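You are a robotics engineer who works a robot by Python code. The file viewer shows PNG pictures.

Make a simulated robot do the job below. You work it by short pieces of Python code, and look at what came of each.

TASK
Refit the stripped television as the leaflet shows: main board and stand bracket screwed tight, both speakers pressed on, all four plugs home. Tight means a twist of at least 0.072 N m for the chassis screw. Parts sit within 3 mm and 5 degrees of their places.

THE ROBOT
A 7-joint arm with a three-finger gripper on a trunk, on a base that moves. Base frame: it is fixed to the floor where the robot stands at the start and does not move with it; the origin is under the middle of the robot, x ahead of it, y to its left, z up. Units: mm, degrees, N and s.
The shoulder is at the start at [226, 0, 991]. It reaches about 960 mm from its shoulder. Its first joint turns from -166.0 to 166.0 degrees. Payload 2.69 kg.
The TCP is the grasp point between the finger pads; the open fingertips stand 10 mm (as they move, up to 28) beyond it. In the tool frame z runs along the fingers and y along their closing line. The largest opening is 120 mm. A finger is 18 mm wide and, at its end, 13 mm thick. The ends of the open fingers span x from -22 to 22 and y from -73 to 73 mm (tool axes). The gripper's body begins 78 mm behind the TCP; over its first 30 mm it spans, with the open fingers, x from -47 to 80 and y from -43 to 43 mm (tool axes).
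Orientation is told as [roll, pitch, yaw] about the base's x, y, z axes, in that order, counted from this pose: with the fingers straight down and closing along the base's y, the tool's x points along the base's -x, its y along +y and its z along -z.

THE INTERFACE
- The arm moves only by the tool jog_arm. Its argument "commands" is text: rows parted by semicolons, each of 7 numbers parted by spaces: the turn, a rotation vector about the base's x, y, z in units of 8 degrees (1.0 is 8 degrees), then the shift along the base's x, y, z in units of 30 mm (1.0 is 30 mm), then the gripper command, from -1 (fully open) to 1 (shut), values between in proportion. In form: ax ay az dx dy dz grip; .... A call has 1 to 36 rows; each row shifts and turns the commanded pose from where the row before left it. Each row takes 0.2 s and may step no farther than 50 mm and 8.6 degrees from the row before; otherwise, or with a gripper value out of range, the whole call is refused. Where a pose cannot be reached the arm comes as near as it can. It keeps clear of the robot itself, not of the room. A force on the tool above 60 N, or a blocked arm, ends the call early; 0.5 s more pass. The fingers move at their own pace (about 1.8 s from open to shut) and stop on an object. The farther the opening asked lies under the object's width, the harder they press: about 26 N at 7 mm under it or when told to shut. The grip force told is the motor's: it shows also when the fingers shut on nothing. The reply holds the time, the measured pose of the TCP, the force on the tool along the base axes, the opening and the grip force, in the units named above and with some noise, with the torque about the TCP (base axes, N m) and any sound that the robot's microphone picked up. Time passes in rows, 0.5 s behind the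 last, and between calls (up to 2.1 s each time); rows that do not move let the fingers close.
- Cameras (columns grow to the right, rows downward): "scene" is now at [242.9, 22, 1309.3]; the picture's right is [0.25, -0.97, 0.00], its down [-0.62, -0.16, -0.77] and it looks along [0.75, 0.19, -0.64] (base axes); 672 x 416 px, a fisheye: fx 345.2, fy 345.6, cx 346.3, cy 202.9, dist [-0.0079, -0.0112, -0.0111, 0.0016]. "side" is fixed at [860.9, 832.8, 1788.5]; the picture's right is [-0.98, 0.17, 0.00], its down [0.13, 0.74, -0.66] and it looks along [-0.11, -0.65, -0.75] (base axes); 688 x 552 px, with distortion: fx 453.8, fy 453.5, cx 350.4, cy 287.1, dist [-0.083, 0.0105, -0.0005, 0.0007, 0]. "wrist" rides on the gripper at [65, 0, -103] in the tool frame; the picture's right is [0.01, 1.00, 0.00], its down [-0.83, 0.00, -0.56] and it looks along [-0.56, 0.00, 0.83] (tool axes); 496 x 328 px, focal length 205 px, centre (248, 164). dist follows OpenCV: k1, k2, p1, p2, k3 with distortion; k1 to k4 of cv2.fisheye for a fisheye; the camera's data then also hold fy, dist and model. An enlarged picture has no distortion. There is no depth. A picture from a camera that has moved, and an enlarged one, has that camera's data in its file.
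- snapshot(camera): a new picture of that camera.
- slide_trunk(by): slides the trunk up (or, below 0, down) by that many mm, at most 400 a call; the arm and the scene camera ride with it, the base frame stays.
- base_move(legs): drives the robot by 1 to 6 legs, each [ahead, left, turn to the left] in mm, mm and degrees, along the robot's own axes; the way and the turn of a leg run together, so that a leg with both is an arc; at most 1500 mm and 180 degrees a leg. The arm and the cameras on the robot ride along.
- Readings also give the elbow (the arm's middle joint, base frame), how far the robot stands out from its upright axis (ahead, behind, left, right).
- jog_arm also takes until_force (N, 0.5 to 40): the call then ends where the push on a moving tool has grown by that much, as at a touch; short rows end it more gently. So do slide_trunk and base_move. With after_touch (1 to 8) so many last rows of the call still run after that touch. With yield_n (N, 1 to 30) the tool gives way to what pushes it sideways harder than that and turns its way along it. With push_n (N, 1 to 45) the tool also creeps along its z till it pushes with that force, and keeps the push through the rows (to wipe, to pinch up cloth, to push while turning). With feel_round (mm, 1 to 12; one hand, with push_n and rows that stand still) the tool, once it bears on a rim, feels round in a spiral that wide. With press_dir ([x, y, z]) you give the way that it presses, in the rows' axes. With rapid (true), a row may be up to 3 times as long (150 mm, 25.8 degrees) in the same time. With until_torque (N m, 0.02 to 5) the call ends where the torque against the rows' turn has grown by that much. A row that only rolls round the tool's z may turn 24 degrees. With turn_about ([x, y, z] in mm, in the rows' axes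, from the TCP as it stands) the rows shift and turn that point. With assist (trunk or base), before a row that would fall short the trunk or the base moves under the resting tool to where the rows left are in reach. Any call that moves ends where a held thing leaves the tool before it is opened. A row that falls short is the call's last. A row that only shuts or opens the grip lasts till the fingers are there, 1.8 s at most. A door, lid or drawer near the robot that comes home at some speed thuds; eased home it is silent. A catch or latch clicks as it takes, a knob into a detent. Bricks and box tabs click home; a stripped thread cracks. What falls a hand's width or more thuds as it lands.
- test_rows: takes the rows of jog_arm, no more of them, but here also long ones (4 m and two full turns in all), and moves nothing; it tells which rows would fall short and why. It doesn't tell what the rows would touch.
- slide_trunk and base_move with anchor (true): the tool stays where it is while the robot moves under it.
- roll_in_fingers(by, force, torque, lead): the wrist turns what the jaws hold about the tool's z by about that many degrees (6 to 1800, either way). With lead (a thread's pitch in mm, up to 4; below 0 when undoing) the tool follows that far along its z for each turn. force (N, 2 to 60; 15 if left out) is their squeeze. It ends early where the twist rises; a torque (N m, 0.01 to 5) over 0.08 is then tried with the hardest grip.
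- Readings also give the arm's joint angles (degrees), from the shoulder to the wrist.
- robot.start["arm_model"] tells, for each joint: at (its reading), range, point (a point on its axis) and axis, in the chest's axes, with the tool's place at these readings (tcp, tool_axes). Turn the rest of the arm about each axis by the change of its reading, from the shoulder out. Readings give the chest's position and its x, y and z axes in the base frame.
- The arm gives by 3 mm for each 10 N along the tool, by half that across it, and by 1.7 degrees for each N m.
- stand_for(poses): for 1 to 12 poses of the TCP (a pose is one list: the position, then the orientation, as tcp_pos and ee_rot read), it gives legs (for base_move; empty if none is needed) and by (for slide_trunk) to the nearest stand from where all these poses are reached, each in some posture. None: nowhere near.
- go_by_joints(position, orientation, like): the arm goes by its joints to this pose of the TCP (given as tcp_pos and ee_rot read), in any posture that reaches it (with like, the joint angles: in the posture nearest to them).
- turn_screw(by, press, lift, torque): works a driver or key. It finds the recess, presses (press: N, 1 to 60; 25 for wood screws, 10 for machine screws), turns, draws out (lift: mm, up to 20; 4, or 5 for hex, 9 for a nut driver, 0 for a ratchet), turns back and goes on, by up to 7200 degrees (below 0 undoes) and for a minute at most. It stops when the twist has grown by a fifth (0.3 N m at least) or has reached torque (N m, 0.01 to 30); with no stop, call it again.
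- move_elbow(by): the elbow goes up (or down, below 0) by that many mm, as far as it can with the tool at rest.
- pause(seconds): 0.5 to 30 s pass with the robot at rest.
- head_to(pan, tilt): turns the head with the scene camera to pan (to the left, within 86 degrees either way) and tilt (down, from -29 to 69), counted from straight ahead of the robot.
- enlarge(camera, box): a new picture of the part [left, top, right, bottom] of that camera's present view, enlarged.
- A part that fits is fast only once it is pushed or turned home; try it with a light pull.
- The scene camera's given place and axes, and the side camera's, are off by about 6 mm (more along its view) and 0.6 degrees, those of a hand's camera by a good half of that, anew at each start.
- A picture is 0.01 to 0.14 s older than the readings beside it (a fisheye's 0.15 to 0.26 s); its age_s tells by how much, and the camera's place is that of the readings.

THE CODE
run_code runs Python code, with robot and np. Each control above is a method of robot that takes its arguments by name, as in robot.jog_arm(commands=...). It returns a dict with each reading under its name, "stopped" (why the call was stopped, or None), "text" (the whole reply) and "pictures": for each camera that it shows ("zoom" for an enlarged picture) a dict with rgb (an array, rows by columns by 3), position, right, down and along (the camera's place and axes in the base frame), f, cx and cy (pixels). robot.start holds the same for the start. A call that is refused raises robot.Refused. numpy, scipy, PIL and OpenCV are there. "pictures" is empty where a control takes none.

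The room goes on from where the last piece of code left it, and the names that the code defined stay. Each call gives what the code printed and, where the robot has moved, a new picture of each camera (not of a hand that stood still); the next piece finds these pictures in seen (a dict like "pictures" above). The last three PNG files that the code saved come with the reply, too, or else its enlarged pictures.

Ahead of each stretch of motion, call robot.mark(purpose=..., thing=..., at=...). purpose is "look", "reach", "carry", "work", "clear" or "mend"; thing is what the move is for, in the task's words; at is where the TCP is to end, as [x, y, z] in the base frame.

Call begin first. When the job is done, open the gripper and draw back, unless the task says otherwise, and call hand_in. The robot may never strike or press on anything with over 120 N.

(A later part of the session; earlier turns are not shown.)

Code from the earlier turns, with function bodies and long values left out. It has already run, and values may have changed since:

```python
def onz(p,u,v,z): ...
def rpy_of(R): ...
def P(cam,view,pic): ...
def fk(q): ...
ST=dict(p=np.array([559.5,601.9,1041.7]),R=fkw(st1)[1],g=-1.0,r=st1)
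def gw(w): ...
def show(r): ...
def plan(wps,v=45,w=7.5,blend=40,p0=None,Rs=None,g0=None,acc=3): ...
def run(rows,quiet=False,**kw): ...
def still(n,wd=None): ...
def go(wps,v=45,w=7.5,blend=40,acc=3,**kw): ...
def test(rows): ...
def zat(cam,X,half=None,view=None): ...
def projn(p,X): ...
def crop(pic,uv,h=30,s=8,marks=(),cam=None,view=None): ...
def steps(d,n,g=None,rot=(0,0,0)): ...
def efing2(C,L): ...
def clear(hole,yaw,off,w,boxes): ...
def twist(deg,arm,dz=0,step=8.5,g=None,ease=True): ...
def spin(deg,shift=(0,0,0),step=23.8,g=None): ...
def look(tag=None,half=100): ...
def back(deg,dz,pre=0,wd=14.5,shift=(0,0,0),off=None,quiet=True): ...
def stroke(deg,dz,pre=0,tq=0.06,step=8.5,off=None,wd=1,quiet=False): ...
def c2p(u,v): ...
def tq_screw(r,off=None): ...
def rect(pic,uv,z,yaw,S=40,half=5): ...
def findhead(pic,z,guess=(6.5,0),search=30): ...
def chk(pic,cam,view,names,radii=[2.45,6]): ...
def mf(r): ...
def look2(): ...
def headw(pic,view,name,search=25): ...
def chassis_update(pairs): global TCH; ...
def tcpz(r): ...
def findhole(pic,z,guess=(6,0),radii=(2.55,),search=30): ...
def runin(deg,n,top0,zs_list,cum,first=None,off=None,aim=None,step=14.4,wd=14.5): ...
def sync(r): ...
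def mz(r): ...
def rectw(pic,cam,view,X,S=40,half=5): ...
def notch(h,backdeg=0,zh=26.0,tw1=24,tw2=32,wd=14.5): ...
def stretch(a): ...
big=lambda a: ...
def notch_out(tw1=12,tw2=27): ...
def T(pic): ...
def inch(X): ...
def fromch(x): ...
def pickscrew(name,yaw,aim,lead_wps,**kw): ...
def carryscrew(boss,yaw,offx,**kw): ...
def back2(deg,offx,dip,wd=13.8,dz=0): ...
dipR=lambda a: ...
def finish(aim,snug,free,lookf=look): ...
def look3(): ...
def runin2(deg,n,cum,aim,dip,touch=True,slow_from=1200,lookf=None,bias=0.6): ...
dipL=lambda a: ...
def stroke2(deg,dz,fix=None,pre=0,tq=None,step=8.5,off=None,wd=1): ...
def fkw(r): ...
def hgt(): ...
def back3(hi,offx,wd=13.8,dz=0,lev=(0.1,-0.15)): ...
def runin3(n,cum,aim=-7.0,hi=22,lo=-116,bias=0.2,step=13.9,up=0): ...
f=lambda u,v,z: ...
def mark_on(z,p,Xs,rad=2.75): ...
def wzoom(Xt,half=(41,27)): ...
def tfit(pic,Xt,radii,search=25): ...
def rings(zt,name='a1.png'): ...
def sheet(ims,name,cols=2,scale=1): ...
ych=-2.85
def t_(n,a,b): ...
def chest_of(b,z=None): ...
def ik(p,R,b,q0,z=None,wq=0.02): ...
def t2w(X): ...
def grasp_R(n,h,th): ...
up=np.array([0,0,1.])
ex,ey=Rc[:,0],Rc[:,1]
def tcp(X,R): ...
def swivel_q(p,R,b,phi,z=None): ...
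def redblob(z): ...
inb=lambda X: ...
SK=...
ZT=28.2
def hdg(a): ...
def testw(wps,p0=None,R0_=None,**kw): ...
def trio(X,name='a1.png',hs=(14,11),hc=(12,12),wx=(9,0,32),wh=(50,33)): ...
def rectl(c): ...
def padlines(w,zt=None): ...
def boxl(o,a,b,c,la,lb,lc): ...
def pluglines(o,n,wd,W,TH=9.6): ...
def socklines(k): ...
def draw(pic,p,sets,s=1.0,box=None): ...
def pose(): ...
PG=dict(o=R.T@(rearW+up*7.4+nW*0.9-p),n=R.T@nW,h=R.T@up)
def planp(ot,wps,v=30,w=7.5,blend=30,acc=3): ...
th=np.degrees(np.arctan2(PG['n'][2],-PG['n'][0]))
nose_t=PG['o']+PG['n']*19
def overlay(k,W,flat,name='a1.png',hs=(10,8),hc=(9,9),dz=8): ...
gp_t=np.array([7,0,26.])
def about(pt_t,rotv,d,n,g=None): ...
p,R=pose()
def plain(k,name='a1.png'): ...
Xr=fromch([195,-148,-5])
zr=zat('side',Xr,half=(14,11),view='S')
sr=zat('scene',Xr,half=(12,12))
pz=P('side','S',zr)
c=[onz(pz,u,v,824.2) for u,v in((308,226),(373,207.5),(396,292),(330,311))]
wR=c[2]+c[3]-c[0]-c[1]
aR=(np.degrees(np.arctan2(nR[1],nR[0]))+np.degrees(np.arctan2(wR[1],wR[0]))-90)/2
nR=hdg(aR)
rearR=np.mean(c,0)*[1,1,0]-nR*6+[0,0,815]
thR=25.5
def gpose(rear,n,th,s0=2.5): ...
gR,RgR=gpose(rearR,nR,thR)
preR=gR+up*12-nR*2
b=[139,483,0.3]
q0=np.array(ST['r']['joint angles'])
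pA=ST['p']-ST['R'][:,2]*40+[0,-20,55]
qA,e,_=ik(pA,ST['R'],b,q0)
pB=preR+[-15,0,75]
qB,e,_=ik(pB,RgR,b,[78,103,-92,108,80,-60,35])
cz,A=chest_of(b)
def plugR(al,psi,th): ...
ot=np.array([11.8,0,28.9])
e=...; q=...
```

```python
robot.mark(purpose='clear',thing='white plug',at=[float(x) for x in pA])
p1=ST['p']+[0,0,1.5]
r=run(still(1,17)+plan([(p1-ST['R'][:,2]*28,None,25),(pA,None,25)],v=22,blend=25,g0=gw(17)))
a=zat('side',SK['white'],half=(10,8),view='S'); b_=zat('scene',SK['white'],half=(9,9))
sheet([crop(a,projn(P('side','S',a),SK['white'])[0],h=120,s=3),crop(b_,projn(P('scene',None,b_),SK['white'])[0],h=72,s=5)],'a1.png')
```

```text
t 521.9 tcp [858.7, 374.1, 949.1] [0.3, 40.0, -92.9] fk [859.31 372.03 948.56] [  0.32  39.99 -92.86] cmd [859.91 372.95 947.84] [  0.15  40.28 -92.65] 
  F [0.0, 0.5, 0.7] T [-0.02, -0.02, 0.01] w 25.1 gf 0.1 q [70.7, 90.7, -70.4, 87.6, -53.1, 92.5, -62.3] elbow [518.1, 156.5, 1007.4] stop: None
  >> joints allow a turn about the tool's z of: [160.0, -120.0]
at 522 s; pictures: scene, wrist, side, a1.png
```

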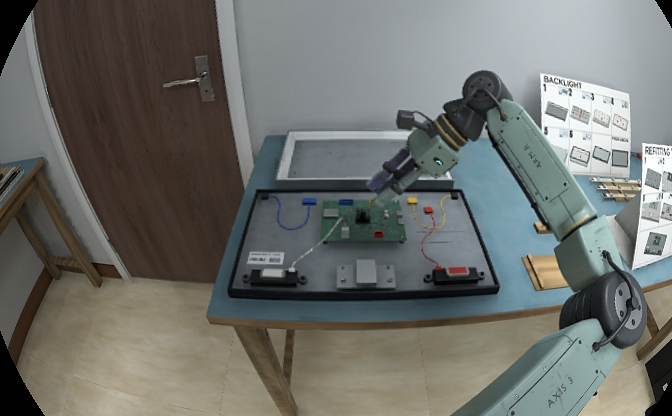

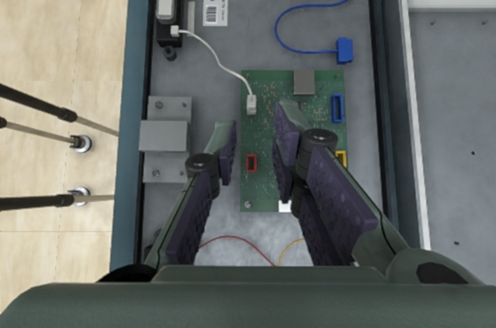

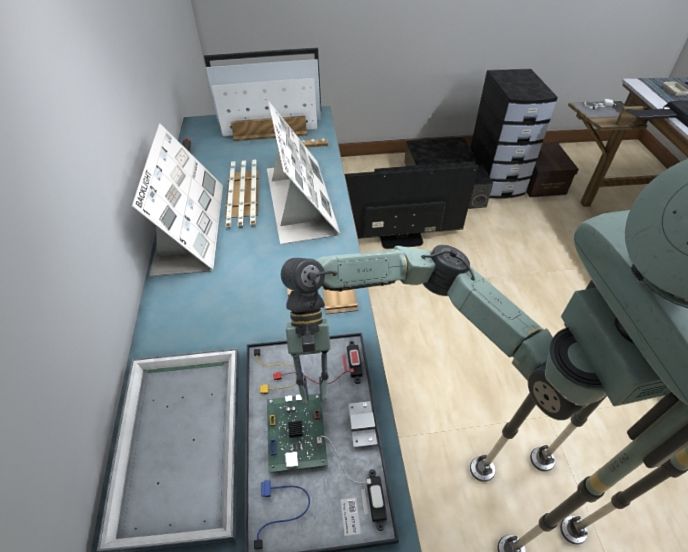

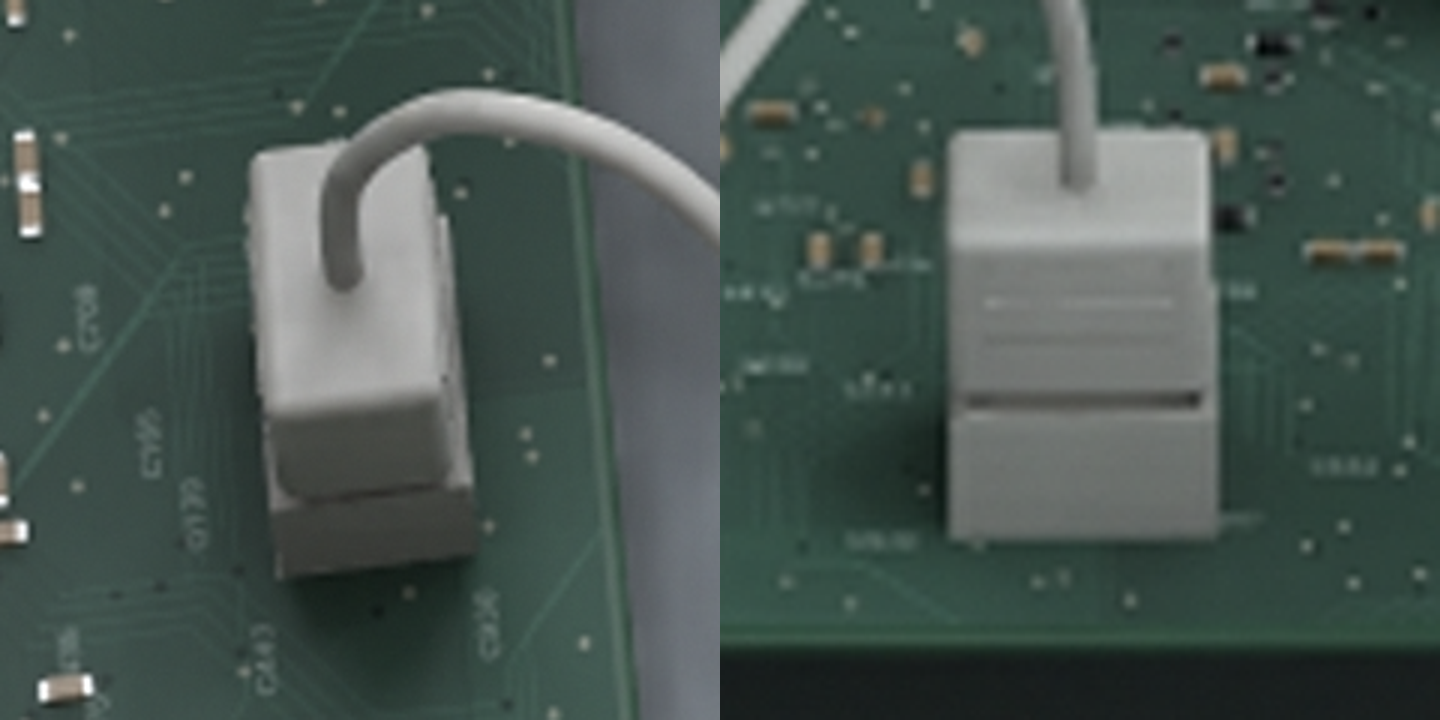

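```python
robot.mark(purpose='reach',thing='red plug',at=[float(x) for x in gR])
try:
    r=robot.go_by_joints(position=[float(x) for x in pB],orientation=[float(x) for x in rpy_of(RgR)],like=[float(x) for x in qB]); sync(r); show(r)
except robot.Refused as e: print('refused',e)
```

```text
t 526.5 tcp [912.3, 256.9, 938.2] [-0.4, -25.3, 8.7] fk [913.58 257.19 937.47] [ -0.34 -25.34   8.71] cmd [913.26 257.12 937.65] [ -0.37 -25.32   8.71] 
  F [0.5, -0.6, -0.1] T [0.02, 0.0, 0.03] w 25.1 gf 0.0 q [78.2, 102.9, -78.1, 96.3, 98.6, -75.4, 12.6] elbow [469.8, 148.3, 1078.8] stop: None
at 527 s; pictures: scene, wrist, side
```

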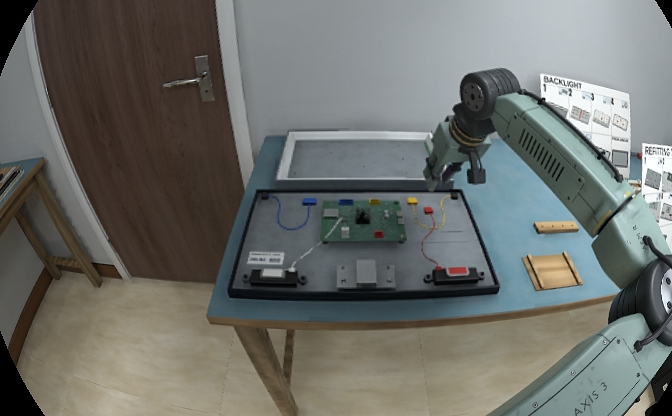

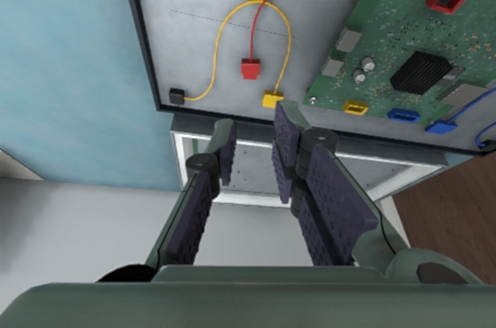

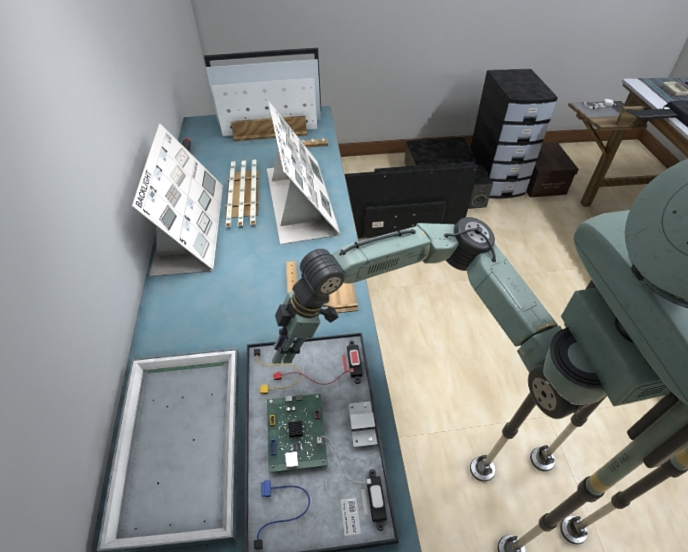

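```python
preR=gR+up*8-nR*1
r=go([(preR,RgR,None)],v=20)
def gover(rear,n,W,name='a1.png'):
    p,R=pose(); w_=ST['r']['gripper_width']; zt=ZTw(w_); PL=pluglines(rear+up*4.65,n,np.cross(up,n),W,9.3); X=rear+n*4+up*8
    a=zat('side',X,half=(10,8),view='S'); b=zat('scene',X,half=(9,9)); c=wzoom((X-p)@R,half=(50,33)); out=[]
    for z,pp in((a,P('side','S',a)),(b,P('scene',None,b))):
        u,v=projn(pp,X)[0].astype(int); out.append(draw(z,pp,[(padlines(w_,zt)@R.T+p,(255,255,0)),(PL,(0,255,255))],2,(u-160,v-170,u+160,v+170)))
    out.append(draw(c,T(c),[(padlines(w_,zt),(255,255,0)),((PL-p)@R,(0,255,255))],2,(80,0,420,328))); sheet(out,name,cols=3)
    t=p+R@[9,0,zt]-rear; print('rear corner z',(p+R@[22,w_/2,zt])[2],'thumb corner s,lat,h',t@n,t@np.cross(up,n),(p+R@[9,-w_/2,zt]-rear)[2],'roll',np.degrees(R[2,1])); return a,b,c
def ZTw(w): return np.interp(w,[9,15,25,35,45],[27.8,28.4,29.1,29.5,29.6])
za,sa,wa=gover(rearR,nR,17.6)
```

```text
t 528.3 tcp [930.9, 255.2, 860.3] [0.2, -25.5, 8.4] fk [929.74 255.72 859.25] [  0.23 -25.51   8.32] cmd [929.38 256.74 858.86] [  0.   -25.5    8.59] 
  F [0.7, 0.6, -0.2] T [0.01, 0.01, -0.01] w 25.1 gf 0.0 q [76.7, 96.7, -84.4, 96.8, 91.8, -69.8, 13.4] elbow [483.9, 144.6, 1035.4] stop: None
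  >> joints allow a turn about the tool's z of: [160.0, -180.0]
rear corner z 823.867797412787 thumb corner s,lat,h 2.1150333270869774 -1.1743318965998195 14.379964876184886 roll 0.19598616111758618
at 528 s; pictures: scene, wrist, side, a1.png
```

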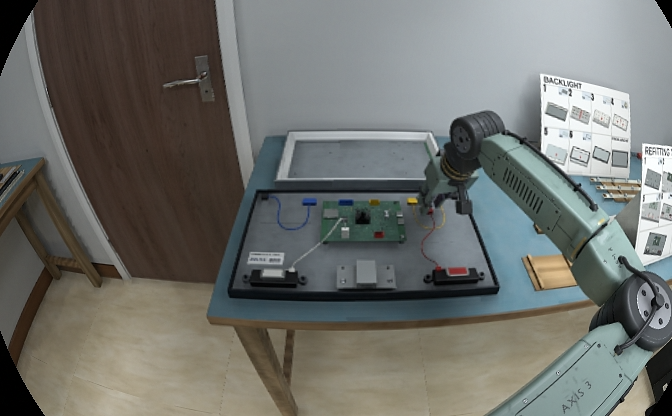

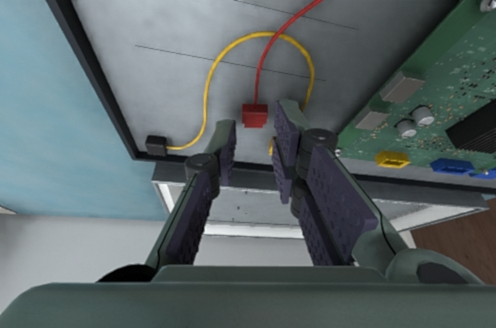

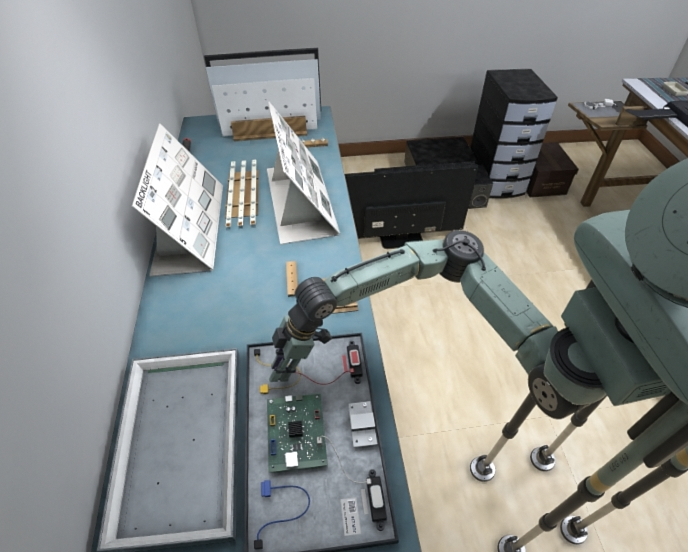

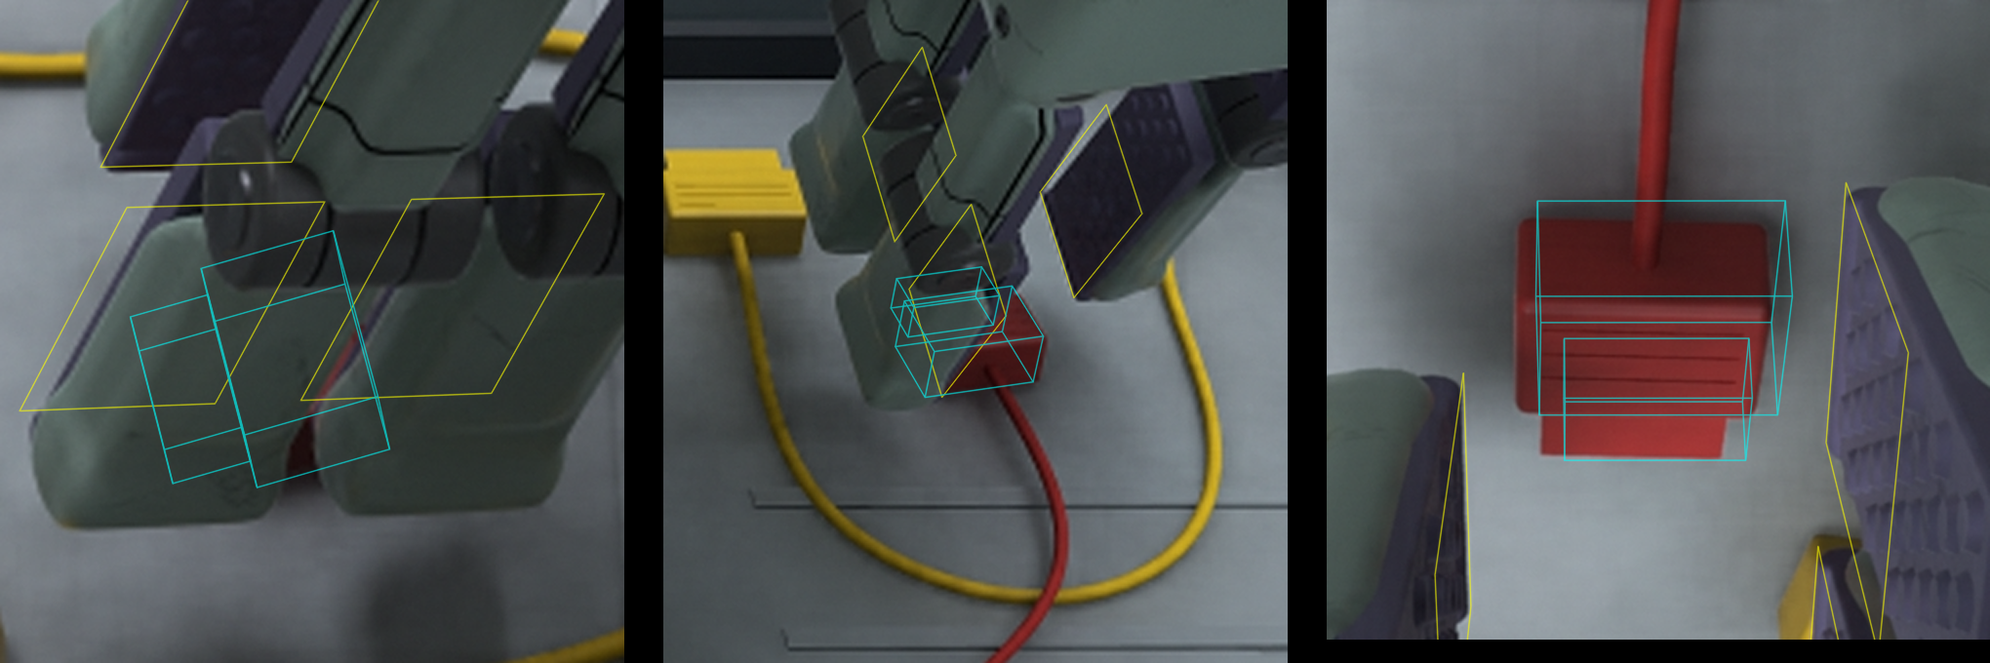

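```python
r=run(plan([(ST['p']+nR*0.9-up*6.5,None,None)],v=4),quiet=True)
r=run(steps([0,0,-5],10),until_force=1.5)
p,R=pose(); zc=(p+R@[22,12,ZTw(25)])[2]; print(zc)
if r['stopped'] and zc<816.3:
    r=run(steps([0,0,-0.6],1,g=9)+still(1,9))
za,sa,wa=gover(rearR,nR,17.6)
```

```text
t 531.0 tcp [930.0, 256.0, 850.9] [0.4, -25.3, 8.4] fk [930.4  255.49 851.25] [  0.28 -25.52   8.37] cmd [930.27 256.88 847.36] [  0.   -25.5    8.59] 
  F [1.3, -0.2, 0.2] T [0.02, 0.01, 0.02] w 25.1 gf 0.0 q [76.7, 96.5, -85.3, 97.0, 91.5, -68.9, 13.5] elbow [483.2, 142.5, 1035.9] stop: stopped in row 5: the force on the tool changed by as much as was asked; the commanded pose now lies on the row's line, as far along as the tool got
  >> joints allow a turn about the tool's z of: [160.0, -180.0]
  >> stopped in row 5: the force on the tool changed by as much as was asked; the commanded pose now lies on the row's line, as far along as the tool got
815.4847075780394
t 531.9 tcp [930.0, 256.0, 850.9] [0.4, -25.3, 8.4] fk [930.4  255.49 851.25] [  0.28 -25.52   8.37] cmd [930.3  255.62 850.56] [  0.34 -25.41   8.39] 
  F [0.9, -0.5, -0.2] T [0.02, -0.02, 0.02] w 18.4 gf 22.8 q [76.7, 96.5, -85.3, 97.0, 91.5, -68.9, 13.5] elbow [483.2, 142.5, 1035.9] stop: None
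  >> joints allow a turn about the tool's z of: [160.0, -180.0]
rear corner z 815.8870344711371 thumb corner s,lat,h 2.062130019642832 -1.067383216734154 6.367351023032484 roll 0.30621603523292523
at 532 s; pictures: scene, wrist, side, a1.png
```

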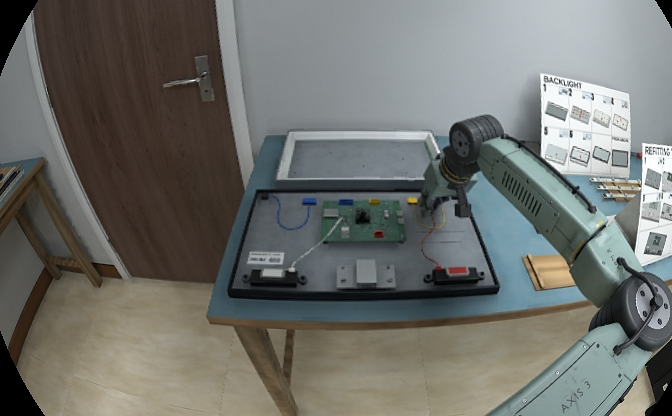

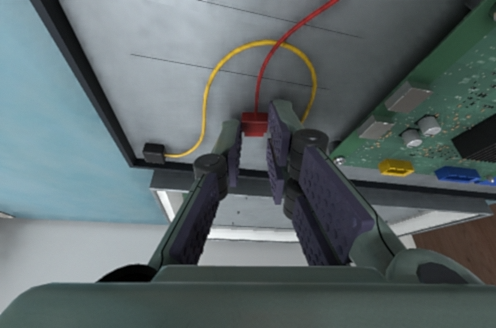

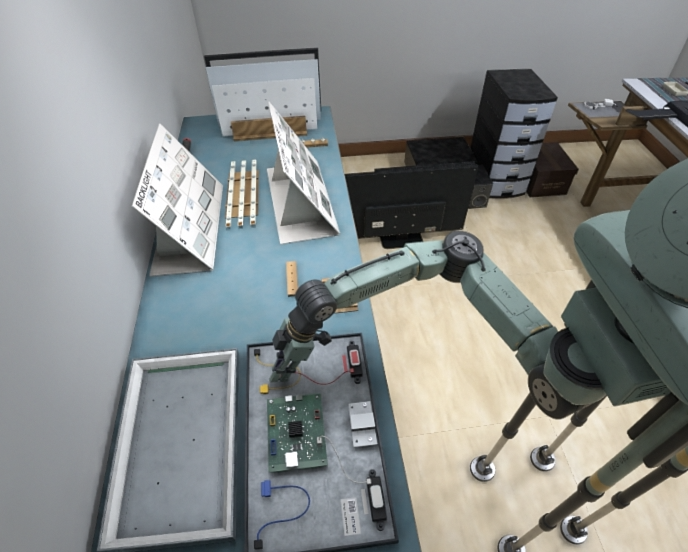

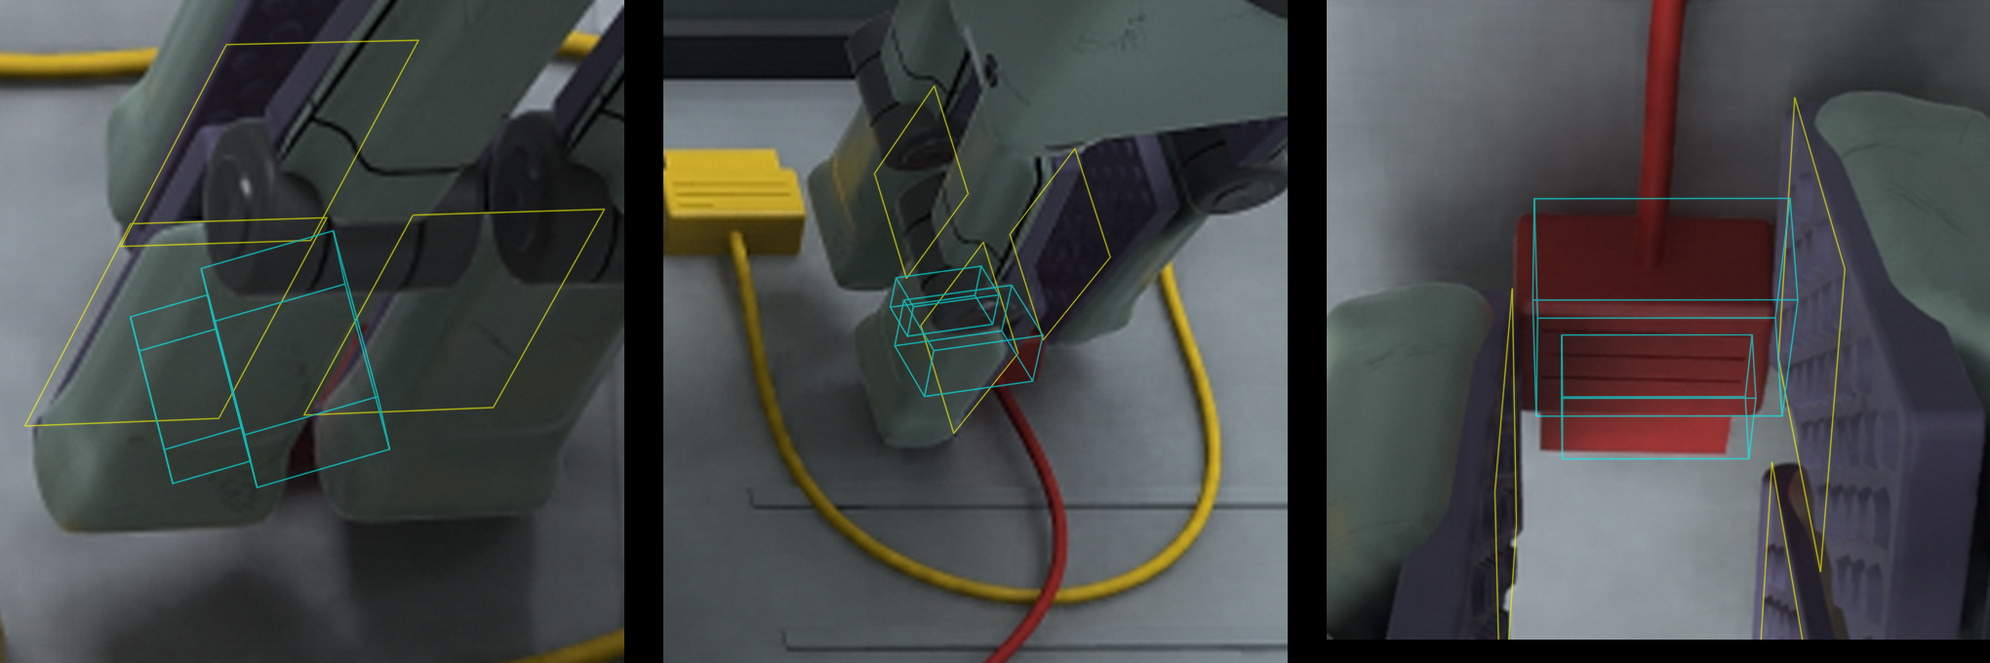

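```python
def setPG(rear,n,ds=0):
    global PG,nose_t,th
    p,R=pose(); PG=dict(o=R.T@(rear+up*4.75+n*ds-p),n=R.T@n,h=R.T@up)
    for k in PG: PG[k][1]=0
    for k in 'nh': PG[k]/=np.linalg.norm(PG[k])
    nose_t=PG['o']+PG['n']*18.6; th=np.degrees(np.arctan2(PG['n'][2],-PG['n'][0])); print(PG,th)
setPG(rearR,nR)
RiR=plugR(86.5,180+ych,th); oE=SK['red']+up*5-RiR@(nose_t-PG['o'])
wpR=[([926,261,848],plugR(12,aR+3,th),None),([897,279,868],plugR(45,50,th),None),([885,305,873],plugR(58,80,th),None),([872,340,876],plugR(70,110,th),None),([864,365,876],plugR(80,145,th),None),(oE+[0,-1,12],RiR,None),(oE,RiR,None)]
rows=planp(PG['o'],wpR,v=12,w=7.5,blend=15); print(len(rows),max(np.linalg.norm(x[:3])*8 for x in rows))
test(rows[:36])
```

```text
{'o': array([11.58,  0.  , 29.26]), 'n': array([-0.9 ,  0.  ,  0.43]), 'h': array([-0.43,  0.  , -0.9 ])} 25.412874273075442
31 7.2587115848818895
31 every row is in reach
at 532 s; pictures: scene, wrist, side
```

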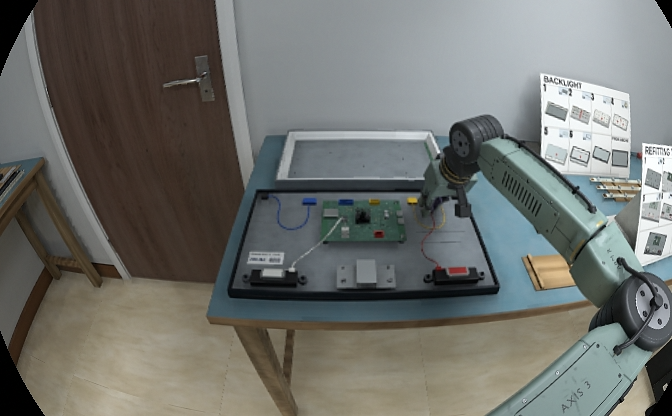

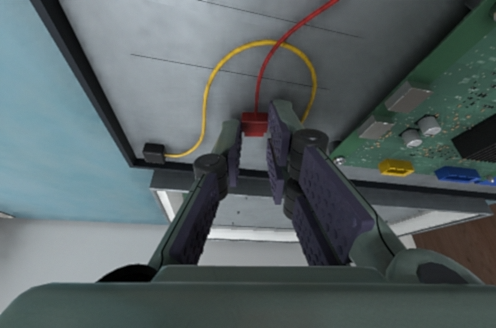

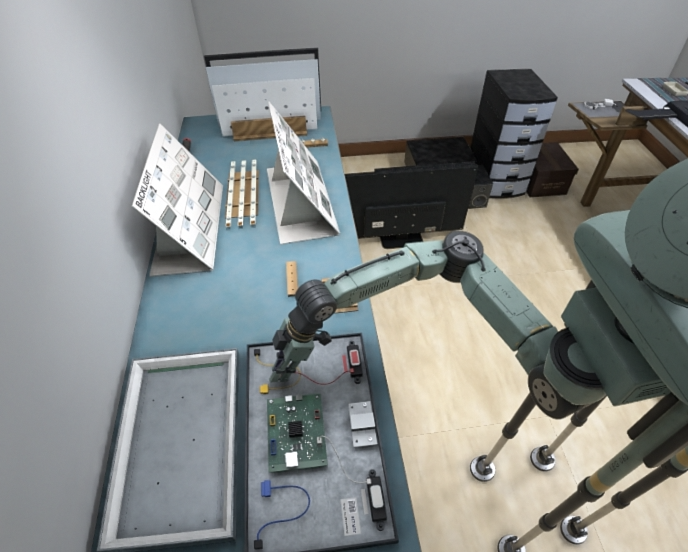

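```python
robot.mark(purpose='carry',thing='red plug',at=[float(x) for x in SK['red']-up*7-RiR@nose_t])
r=run(rows)
def pluglines(o,n,wd,W,TH=9.3):
    t=np.cross(n,wd); return np.array(boxl(o,n,wd,t,(0,11.6),W,TH)+boxl(o,n,wd,t,(11.6,18.6),W-3.6,6))
def socklines(k):
    W=dict(white=14.1,red=17.9,yellow=22,blue=32)[k]; return np.array(boxl(SK[k],-up,ey,ex,(0,9.1),W,10.1))
za,sa,wa=overlay('red',17.6,True); p,R=pose(); print(p+R@nose_t-SK['red'])
```

```text
t 538.4 tcp [829.2, 382.3, 863.1] [0.4, 60.7, 177.6] fk [830.05 383.07 862.71] [  0.17  60.78 177.33] cmd [829.52 381.46 864.38] [  0.    61.09 177.15] 
  F [0.8, 0.0, -0.2] T [0.03, -0.02, 0.0] w 18.4 gf 23.3 q [91.8, 101.5, -96.3, 146.5, 27.9, -55.1, -94.4] elbow [392.4, 127.0, 1057.8] stop: None
  >> joints allow a turn about the tool's z of: [350.0, -20.0]
[0.14 1.36 3.27]
at 538 s; pictures: scene, wrist, side, a1.png
```

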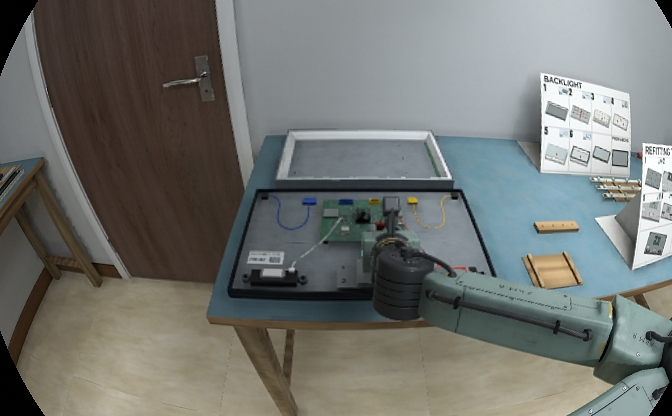

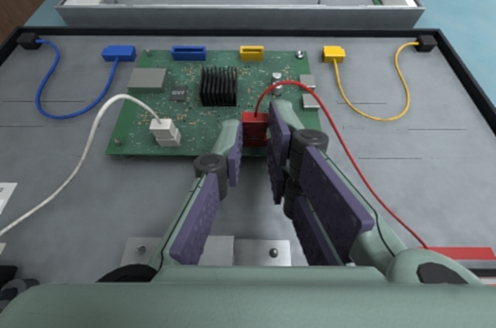

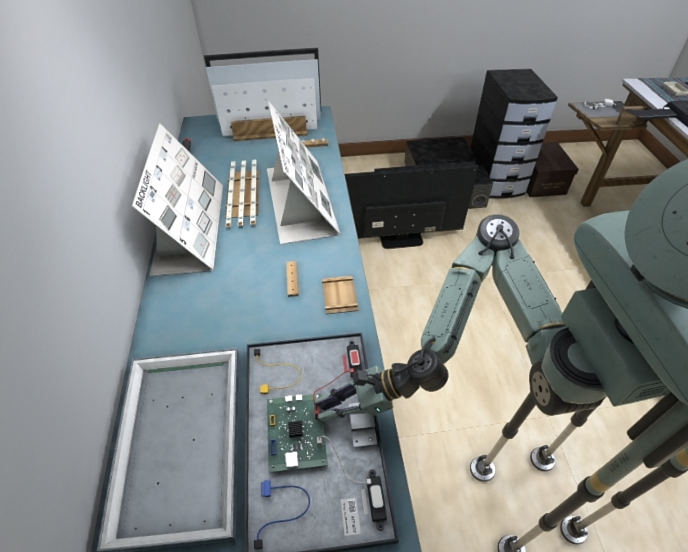

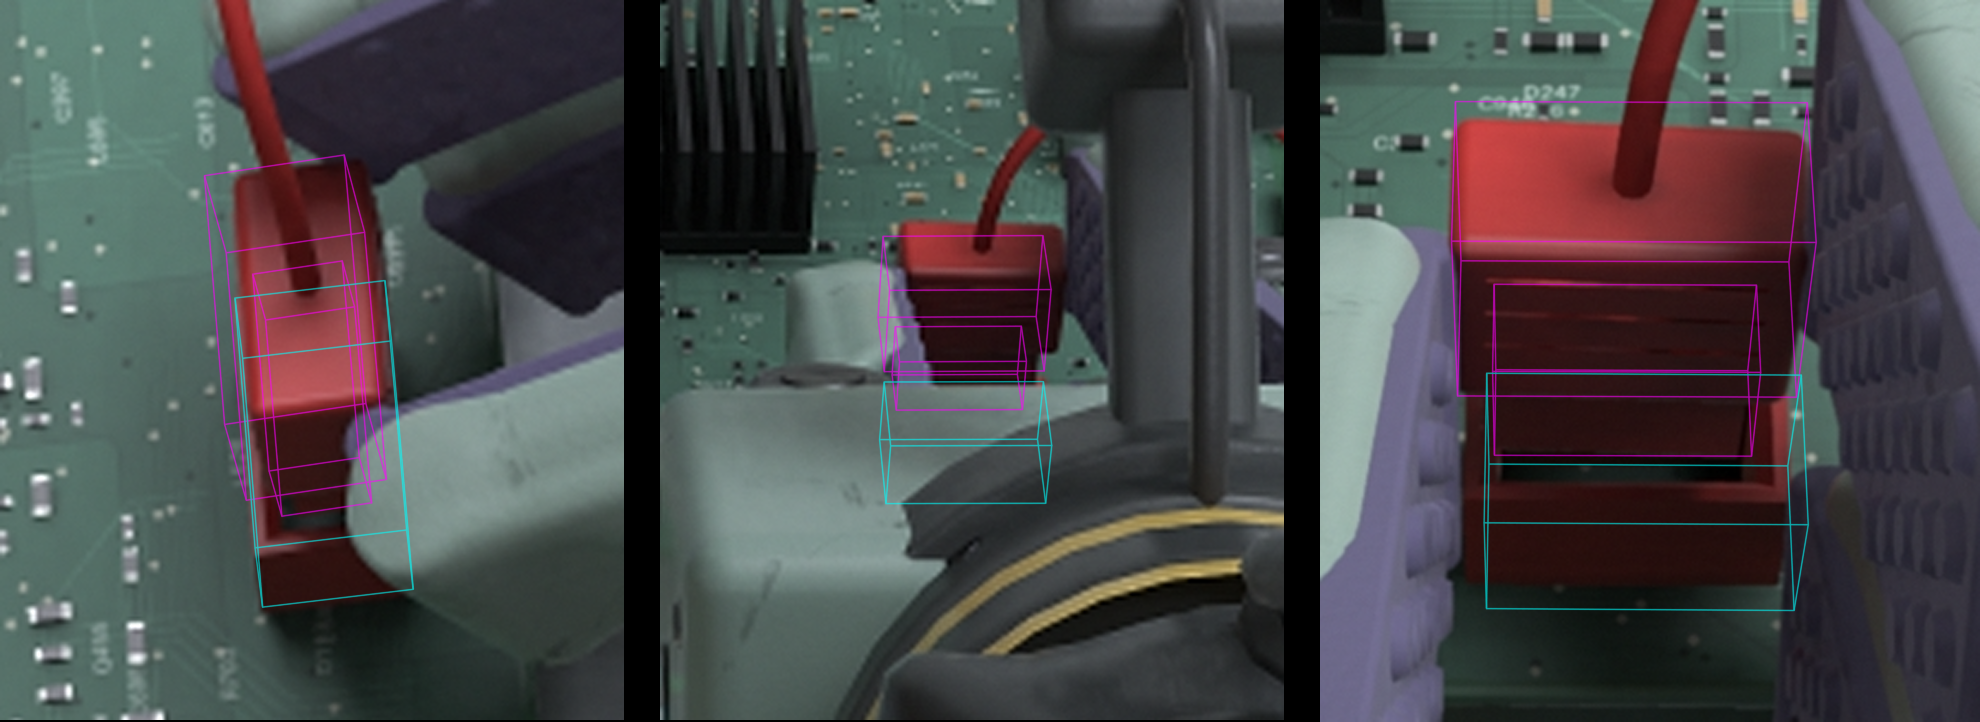

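```python
robot.mark(purpose='work',thing='red plug',at=[float(x) for x in SK['red']-up*7-RiR@nose_t])
r=run(steps([1.4,-0.1,-1],1)+steps([0,0,-10],8),until_force=5)
def state(k,side):
    p,R=pose(); zt=ZTw(ST['r']['gripper_width']); a=p+R@[9,0,zt]-SK[k]; b=p+R@[-22,0,zt]-SK[k]; u=(12.6-side*a@ex)/(side*(b-a)@ex)
    print('nose',p+R@nose_t-SK[k],'thumb corner',a,'pad edge over board edge',(a+(b-a)*u)[2]+9.1,'lean',np.degrees(np.arccos(-R[2,2])),'body low',(p+R@[-47,0,-78]).round(0))
state('red',-1); za,sa,wa=overlay('red',17.6,True)
```

```text
t 540.4 tcp [830.2, 380.8, 859.4] [0.6, 60.9, 177.6] fk [832.26 382.56 858.73] [  0.6   61.07 177.73] cmd [830.92 381.36 853.38] [  0.    61.09 177.15] 
  F [-0.4, -0.2, -1.4] T [-0.03, 0.05, -0.02] w 18.4 gf 23.1 q [91.4, 100.9, -97.2, 146.2, 26.5, -55.3, -94.3] elbow [391.8, 127.5, 1055.3] stop: stopped in row 7: the force on the tool changed by as much as was asked; the commanded pose now lies on the row's line, as far along as the tool got
  >> joints allow a turn about the tool's z of: [350.0, -30.0]
  >> stopped in row 7: the force on the tool changed by as much as was asked; the commanded pose now lies on the row's line, as far along as the tool got
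nose [ 2.08  0.46 -0.5 ] thumb corner [ 1.45  0.57 16.11] pad edge over board edge -0.06754190843252594 lean 60.98536670869639 body low [741. 387. 856.]
at 540 s; pictures: scene, wrist, side, a1.png
```

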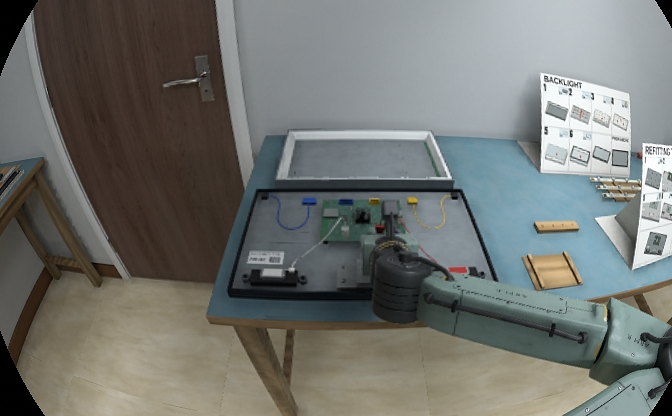

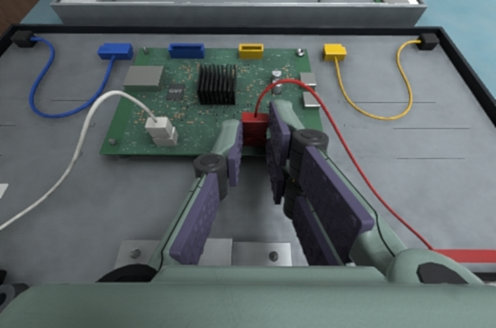

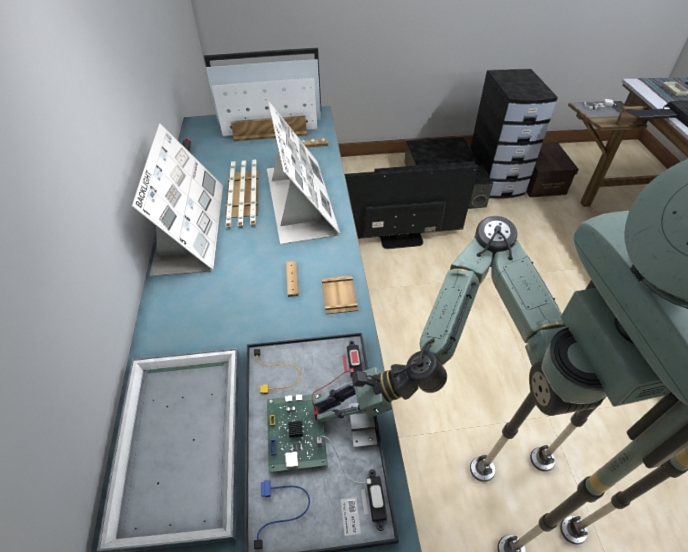

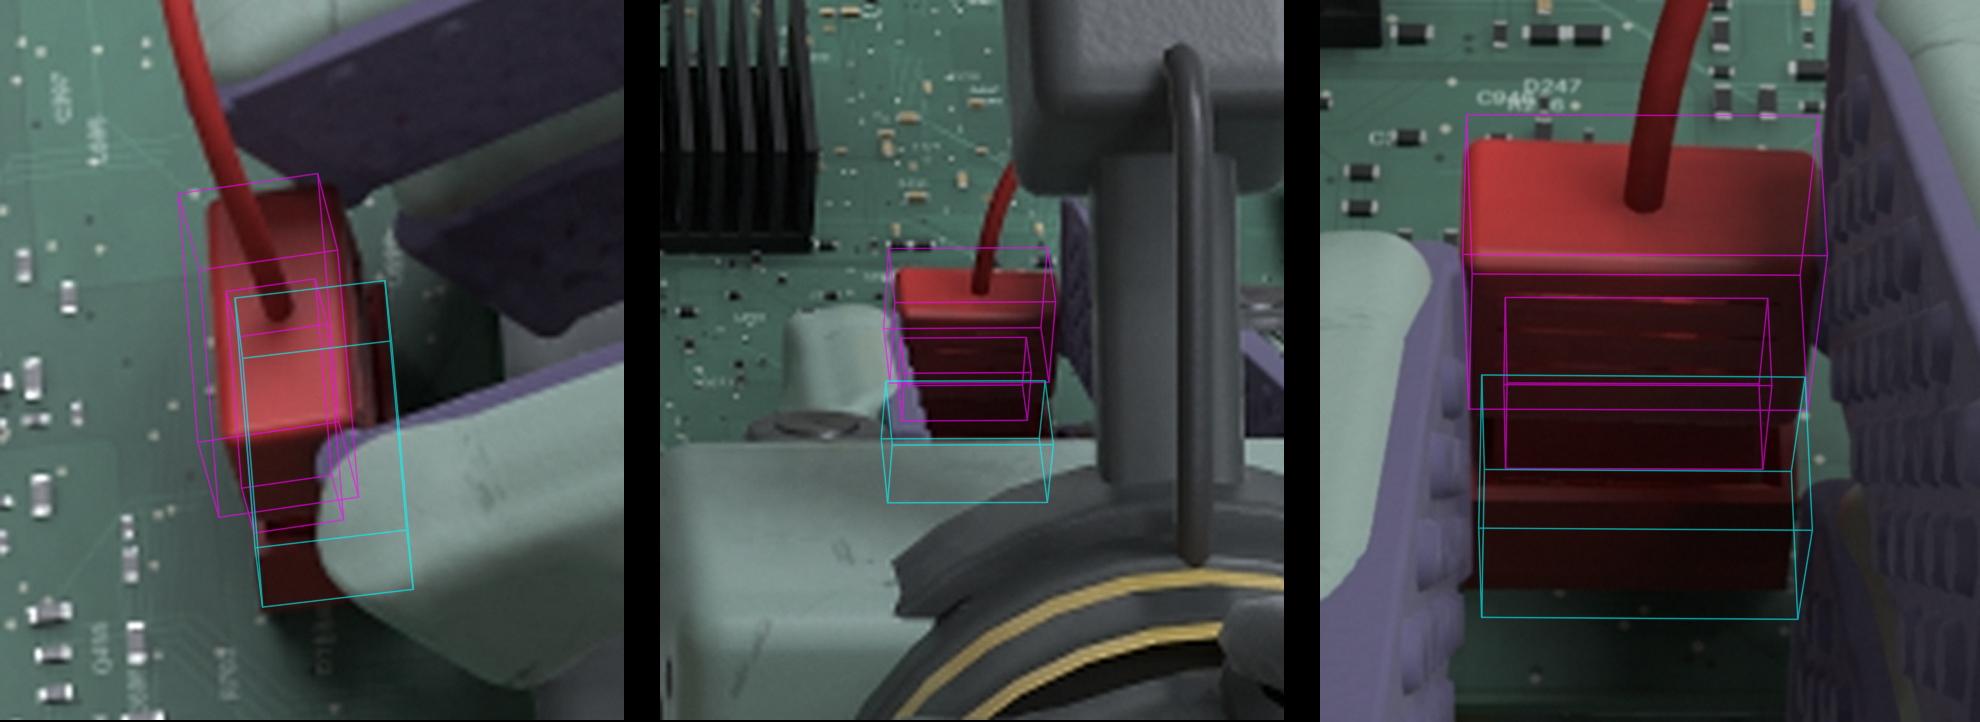

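```python
r=run(steps([-0.9,0,0],1)+steps([0,0,-4],5)+still(3))
state('red',-1); za,sa,wa=overlay('red',17.6,True)
```

```text
t 542.2 tcp [829.7, 380.9, 859.0] [0.7, 61.7, 177.7] fk [831.73 382.64 857.85] [  0.61  61.67 177.69] cmd [830.84 382.12 854.9 ] [  0.6   60.98 177.66] 
  F [3.1, -0.2, 6.2] T [0.02, -0.21, 0.02] w 18.4 gf 23.0 q [91.5, 100.2, -97.7, 146.4, 25.1, -55.6, -94.1] elbow [392.6, 127.2, 1049.9] stop: None
  >> mean force: [2.79, -0.06, 6.02]
  >> joints allow a turn about the tool's z of: [350.0, -30.0]
nose [ 1.83  0.51 -0.86] thumb corner [ 1.    0.64 15.74] pad edge over board edge -0.35442680426812423 lean 61.68704621066902 body low [740. 387. 854.]
at 542 s; pictures: scene, wrist, side, a1.png
```

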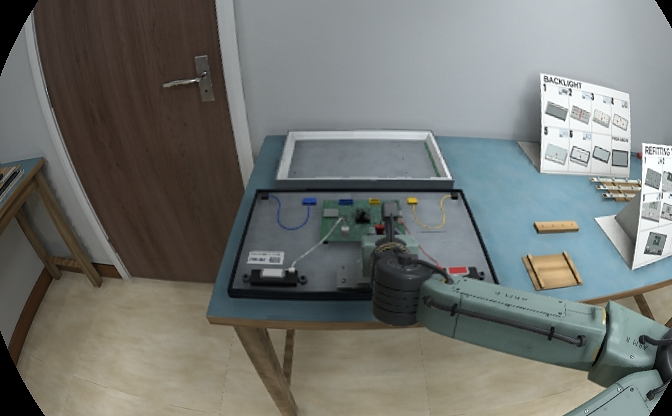

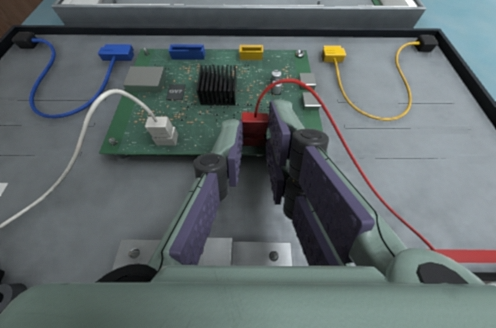

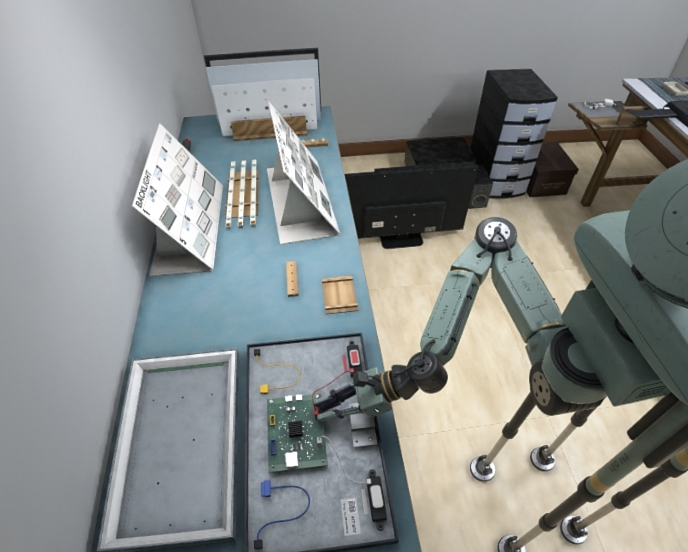

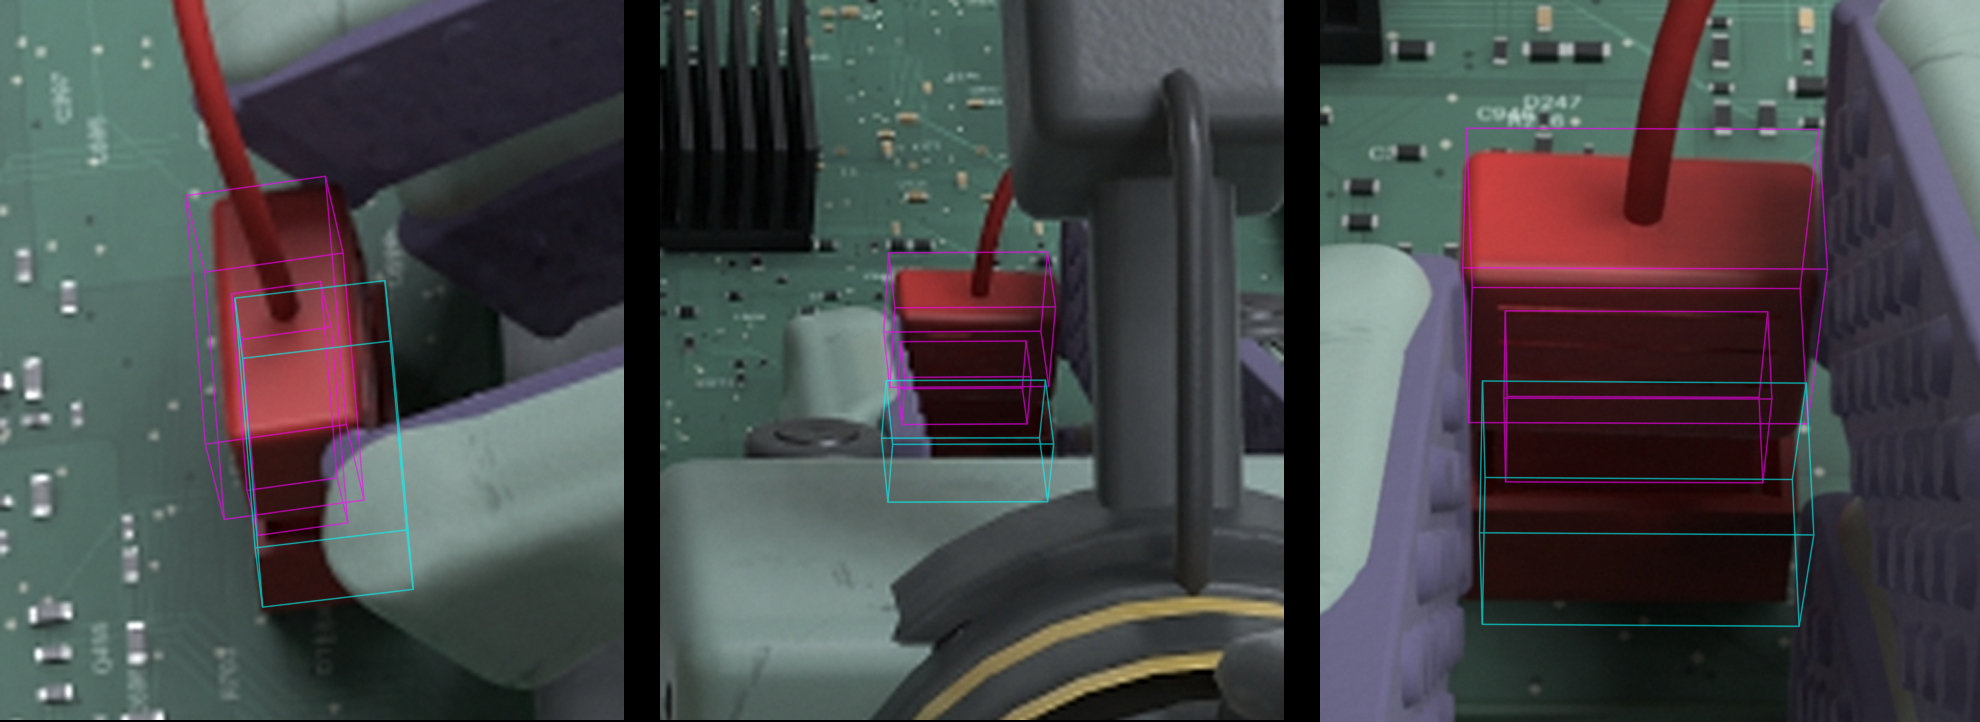

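```python
def enh(a,g=0.55): return np.clip(255*(a/255.)**g,0,255).astype(np.uint8)
def avg(cam,X,half,view=None,n=4):
    zs=[(zat(cam,X,half=half,view=view) if cam!='wrist' else wzoom(X,half)) for _ in range(n)]; z=dict(zs[0]); z['rgb']=np.mean([q['rgb'] for q in zs],0).round().astype(np.uint8); return z
def close2(k,name='a1.png'):
    p,R=pose(); X=SK[k]+up*3; a=avg('side',X,(10,8),'S'); c=avg('wrist',(X-p)@R,(41,27))
    ua=projn(P('side','S',a),X)[0]; uc=projn(T(c),(X-p)@R)[0]; hh=dict(red=110,yellow=120,blue=150,white=100)[k]
    sheet([enh(crop(a,ua,h=hh,s=4)),enh(crop(c,uc,h=hh+20,s=4))],name); return a,c
a,c=close2('red')
```

```text
at 542 s; pictures: a1.png
```

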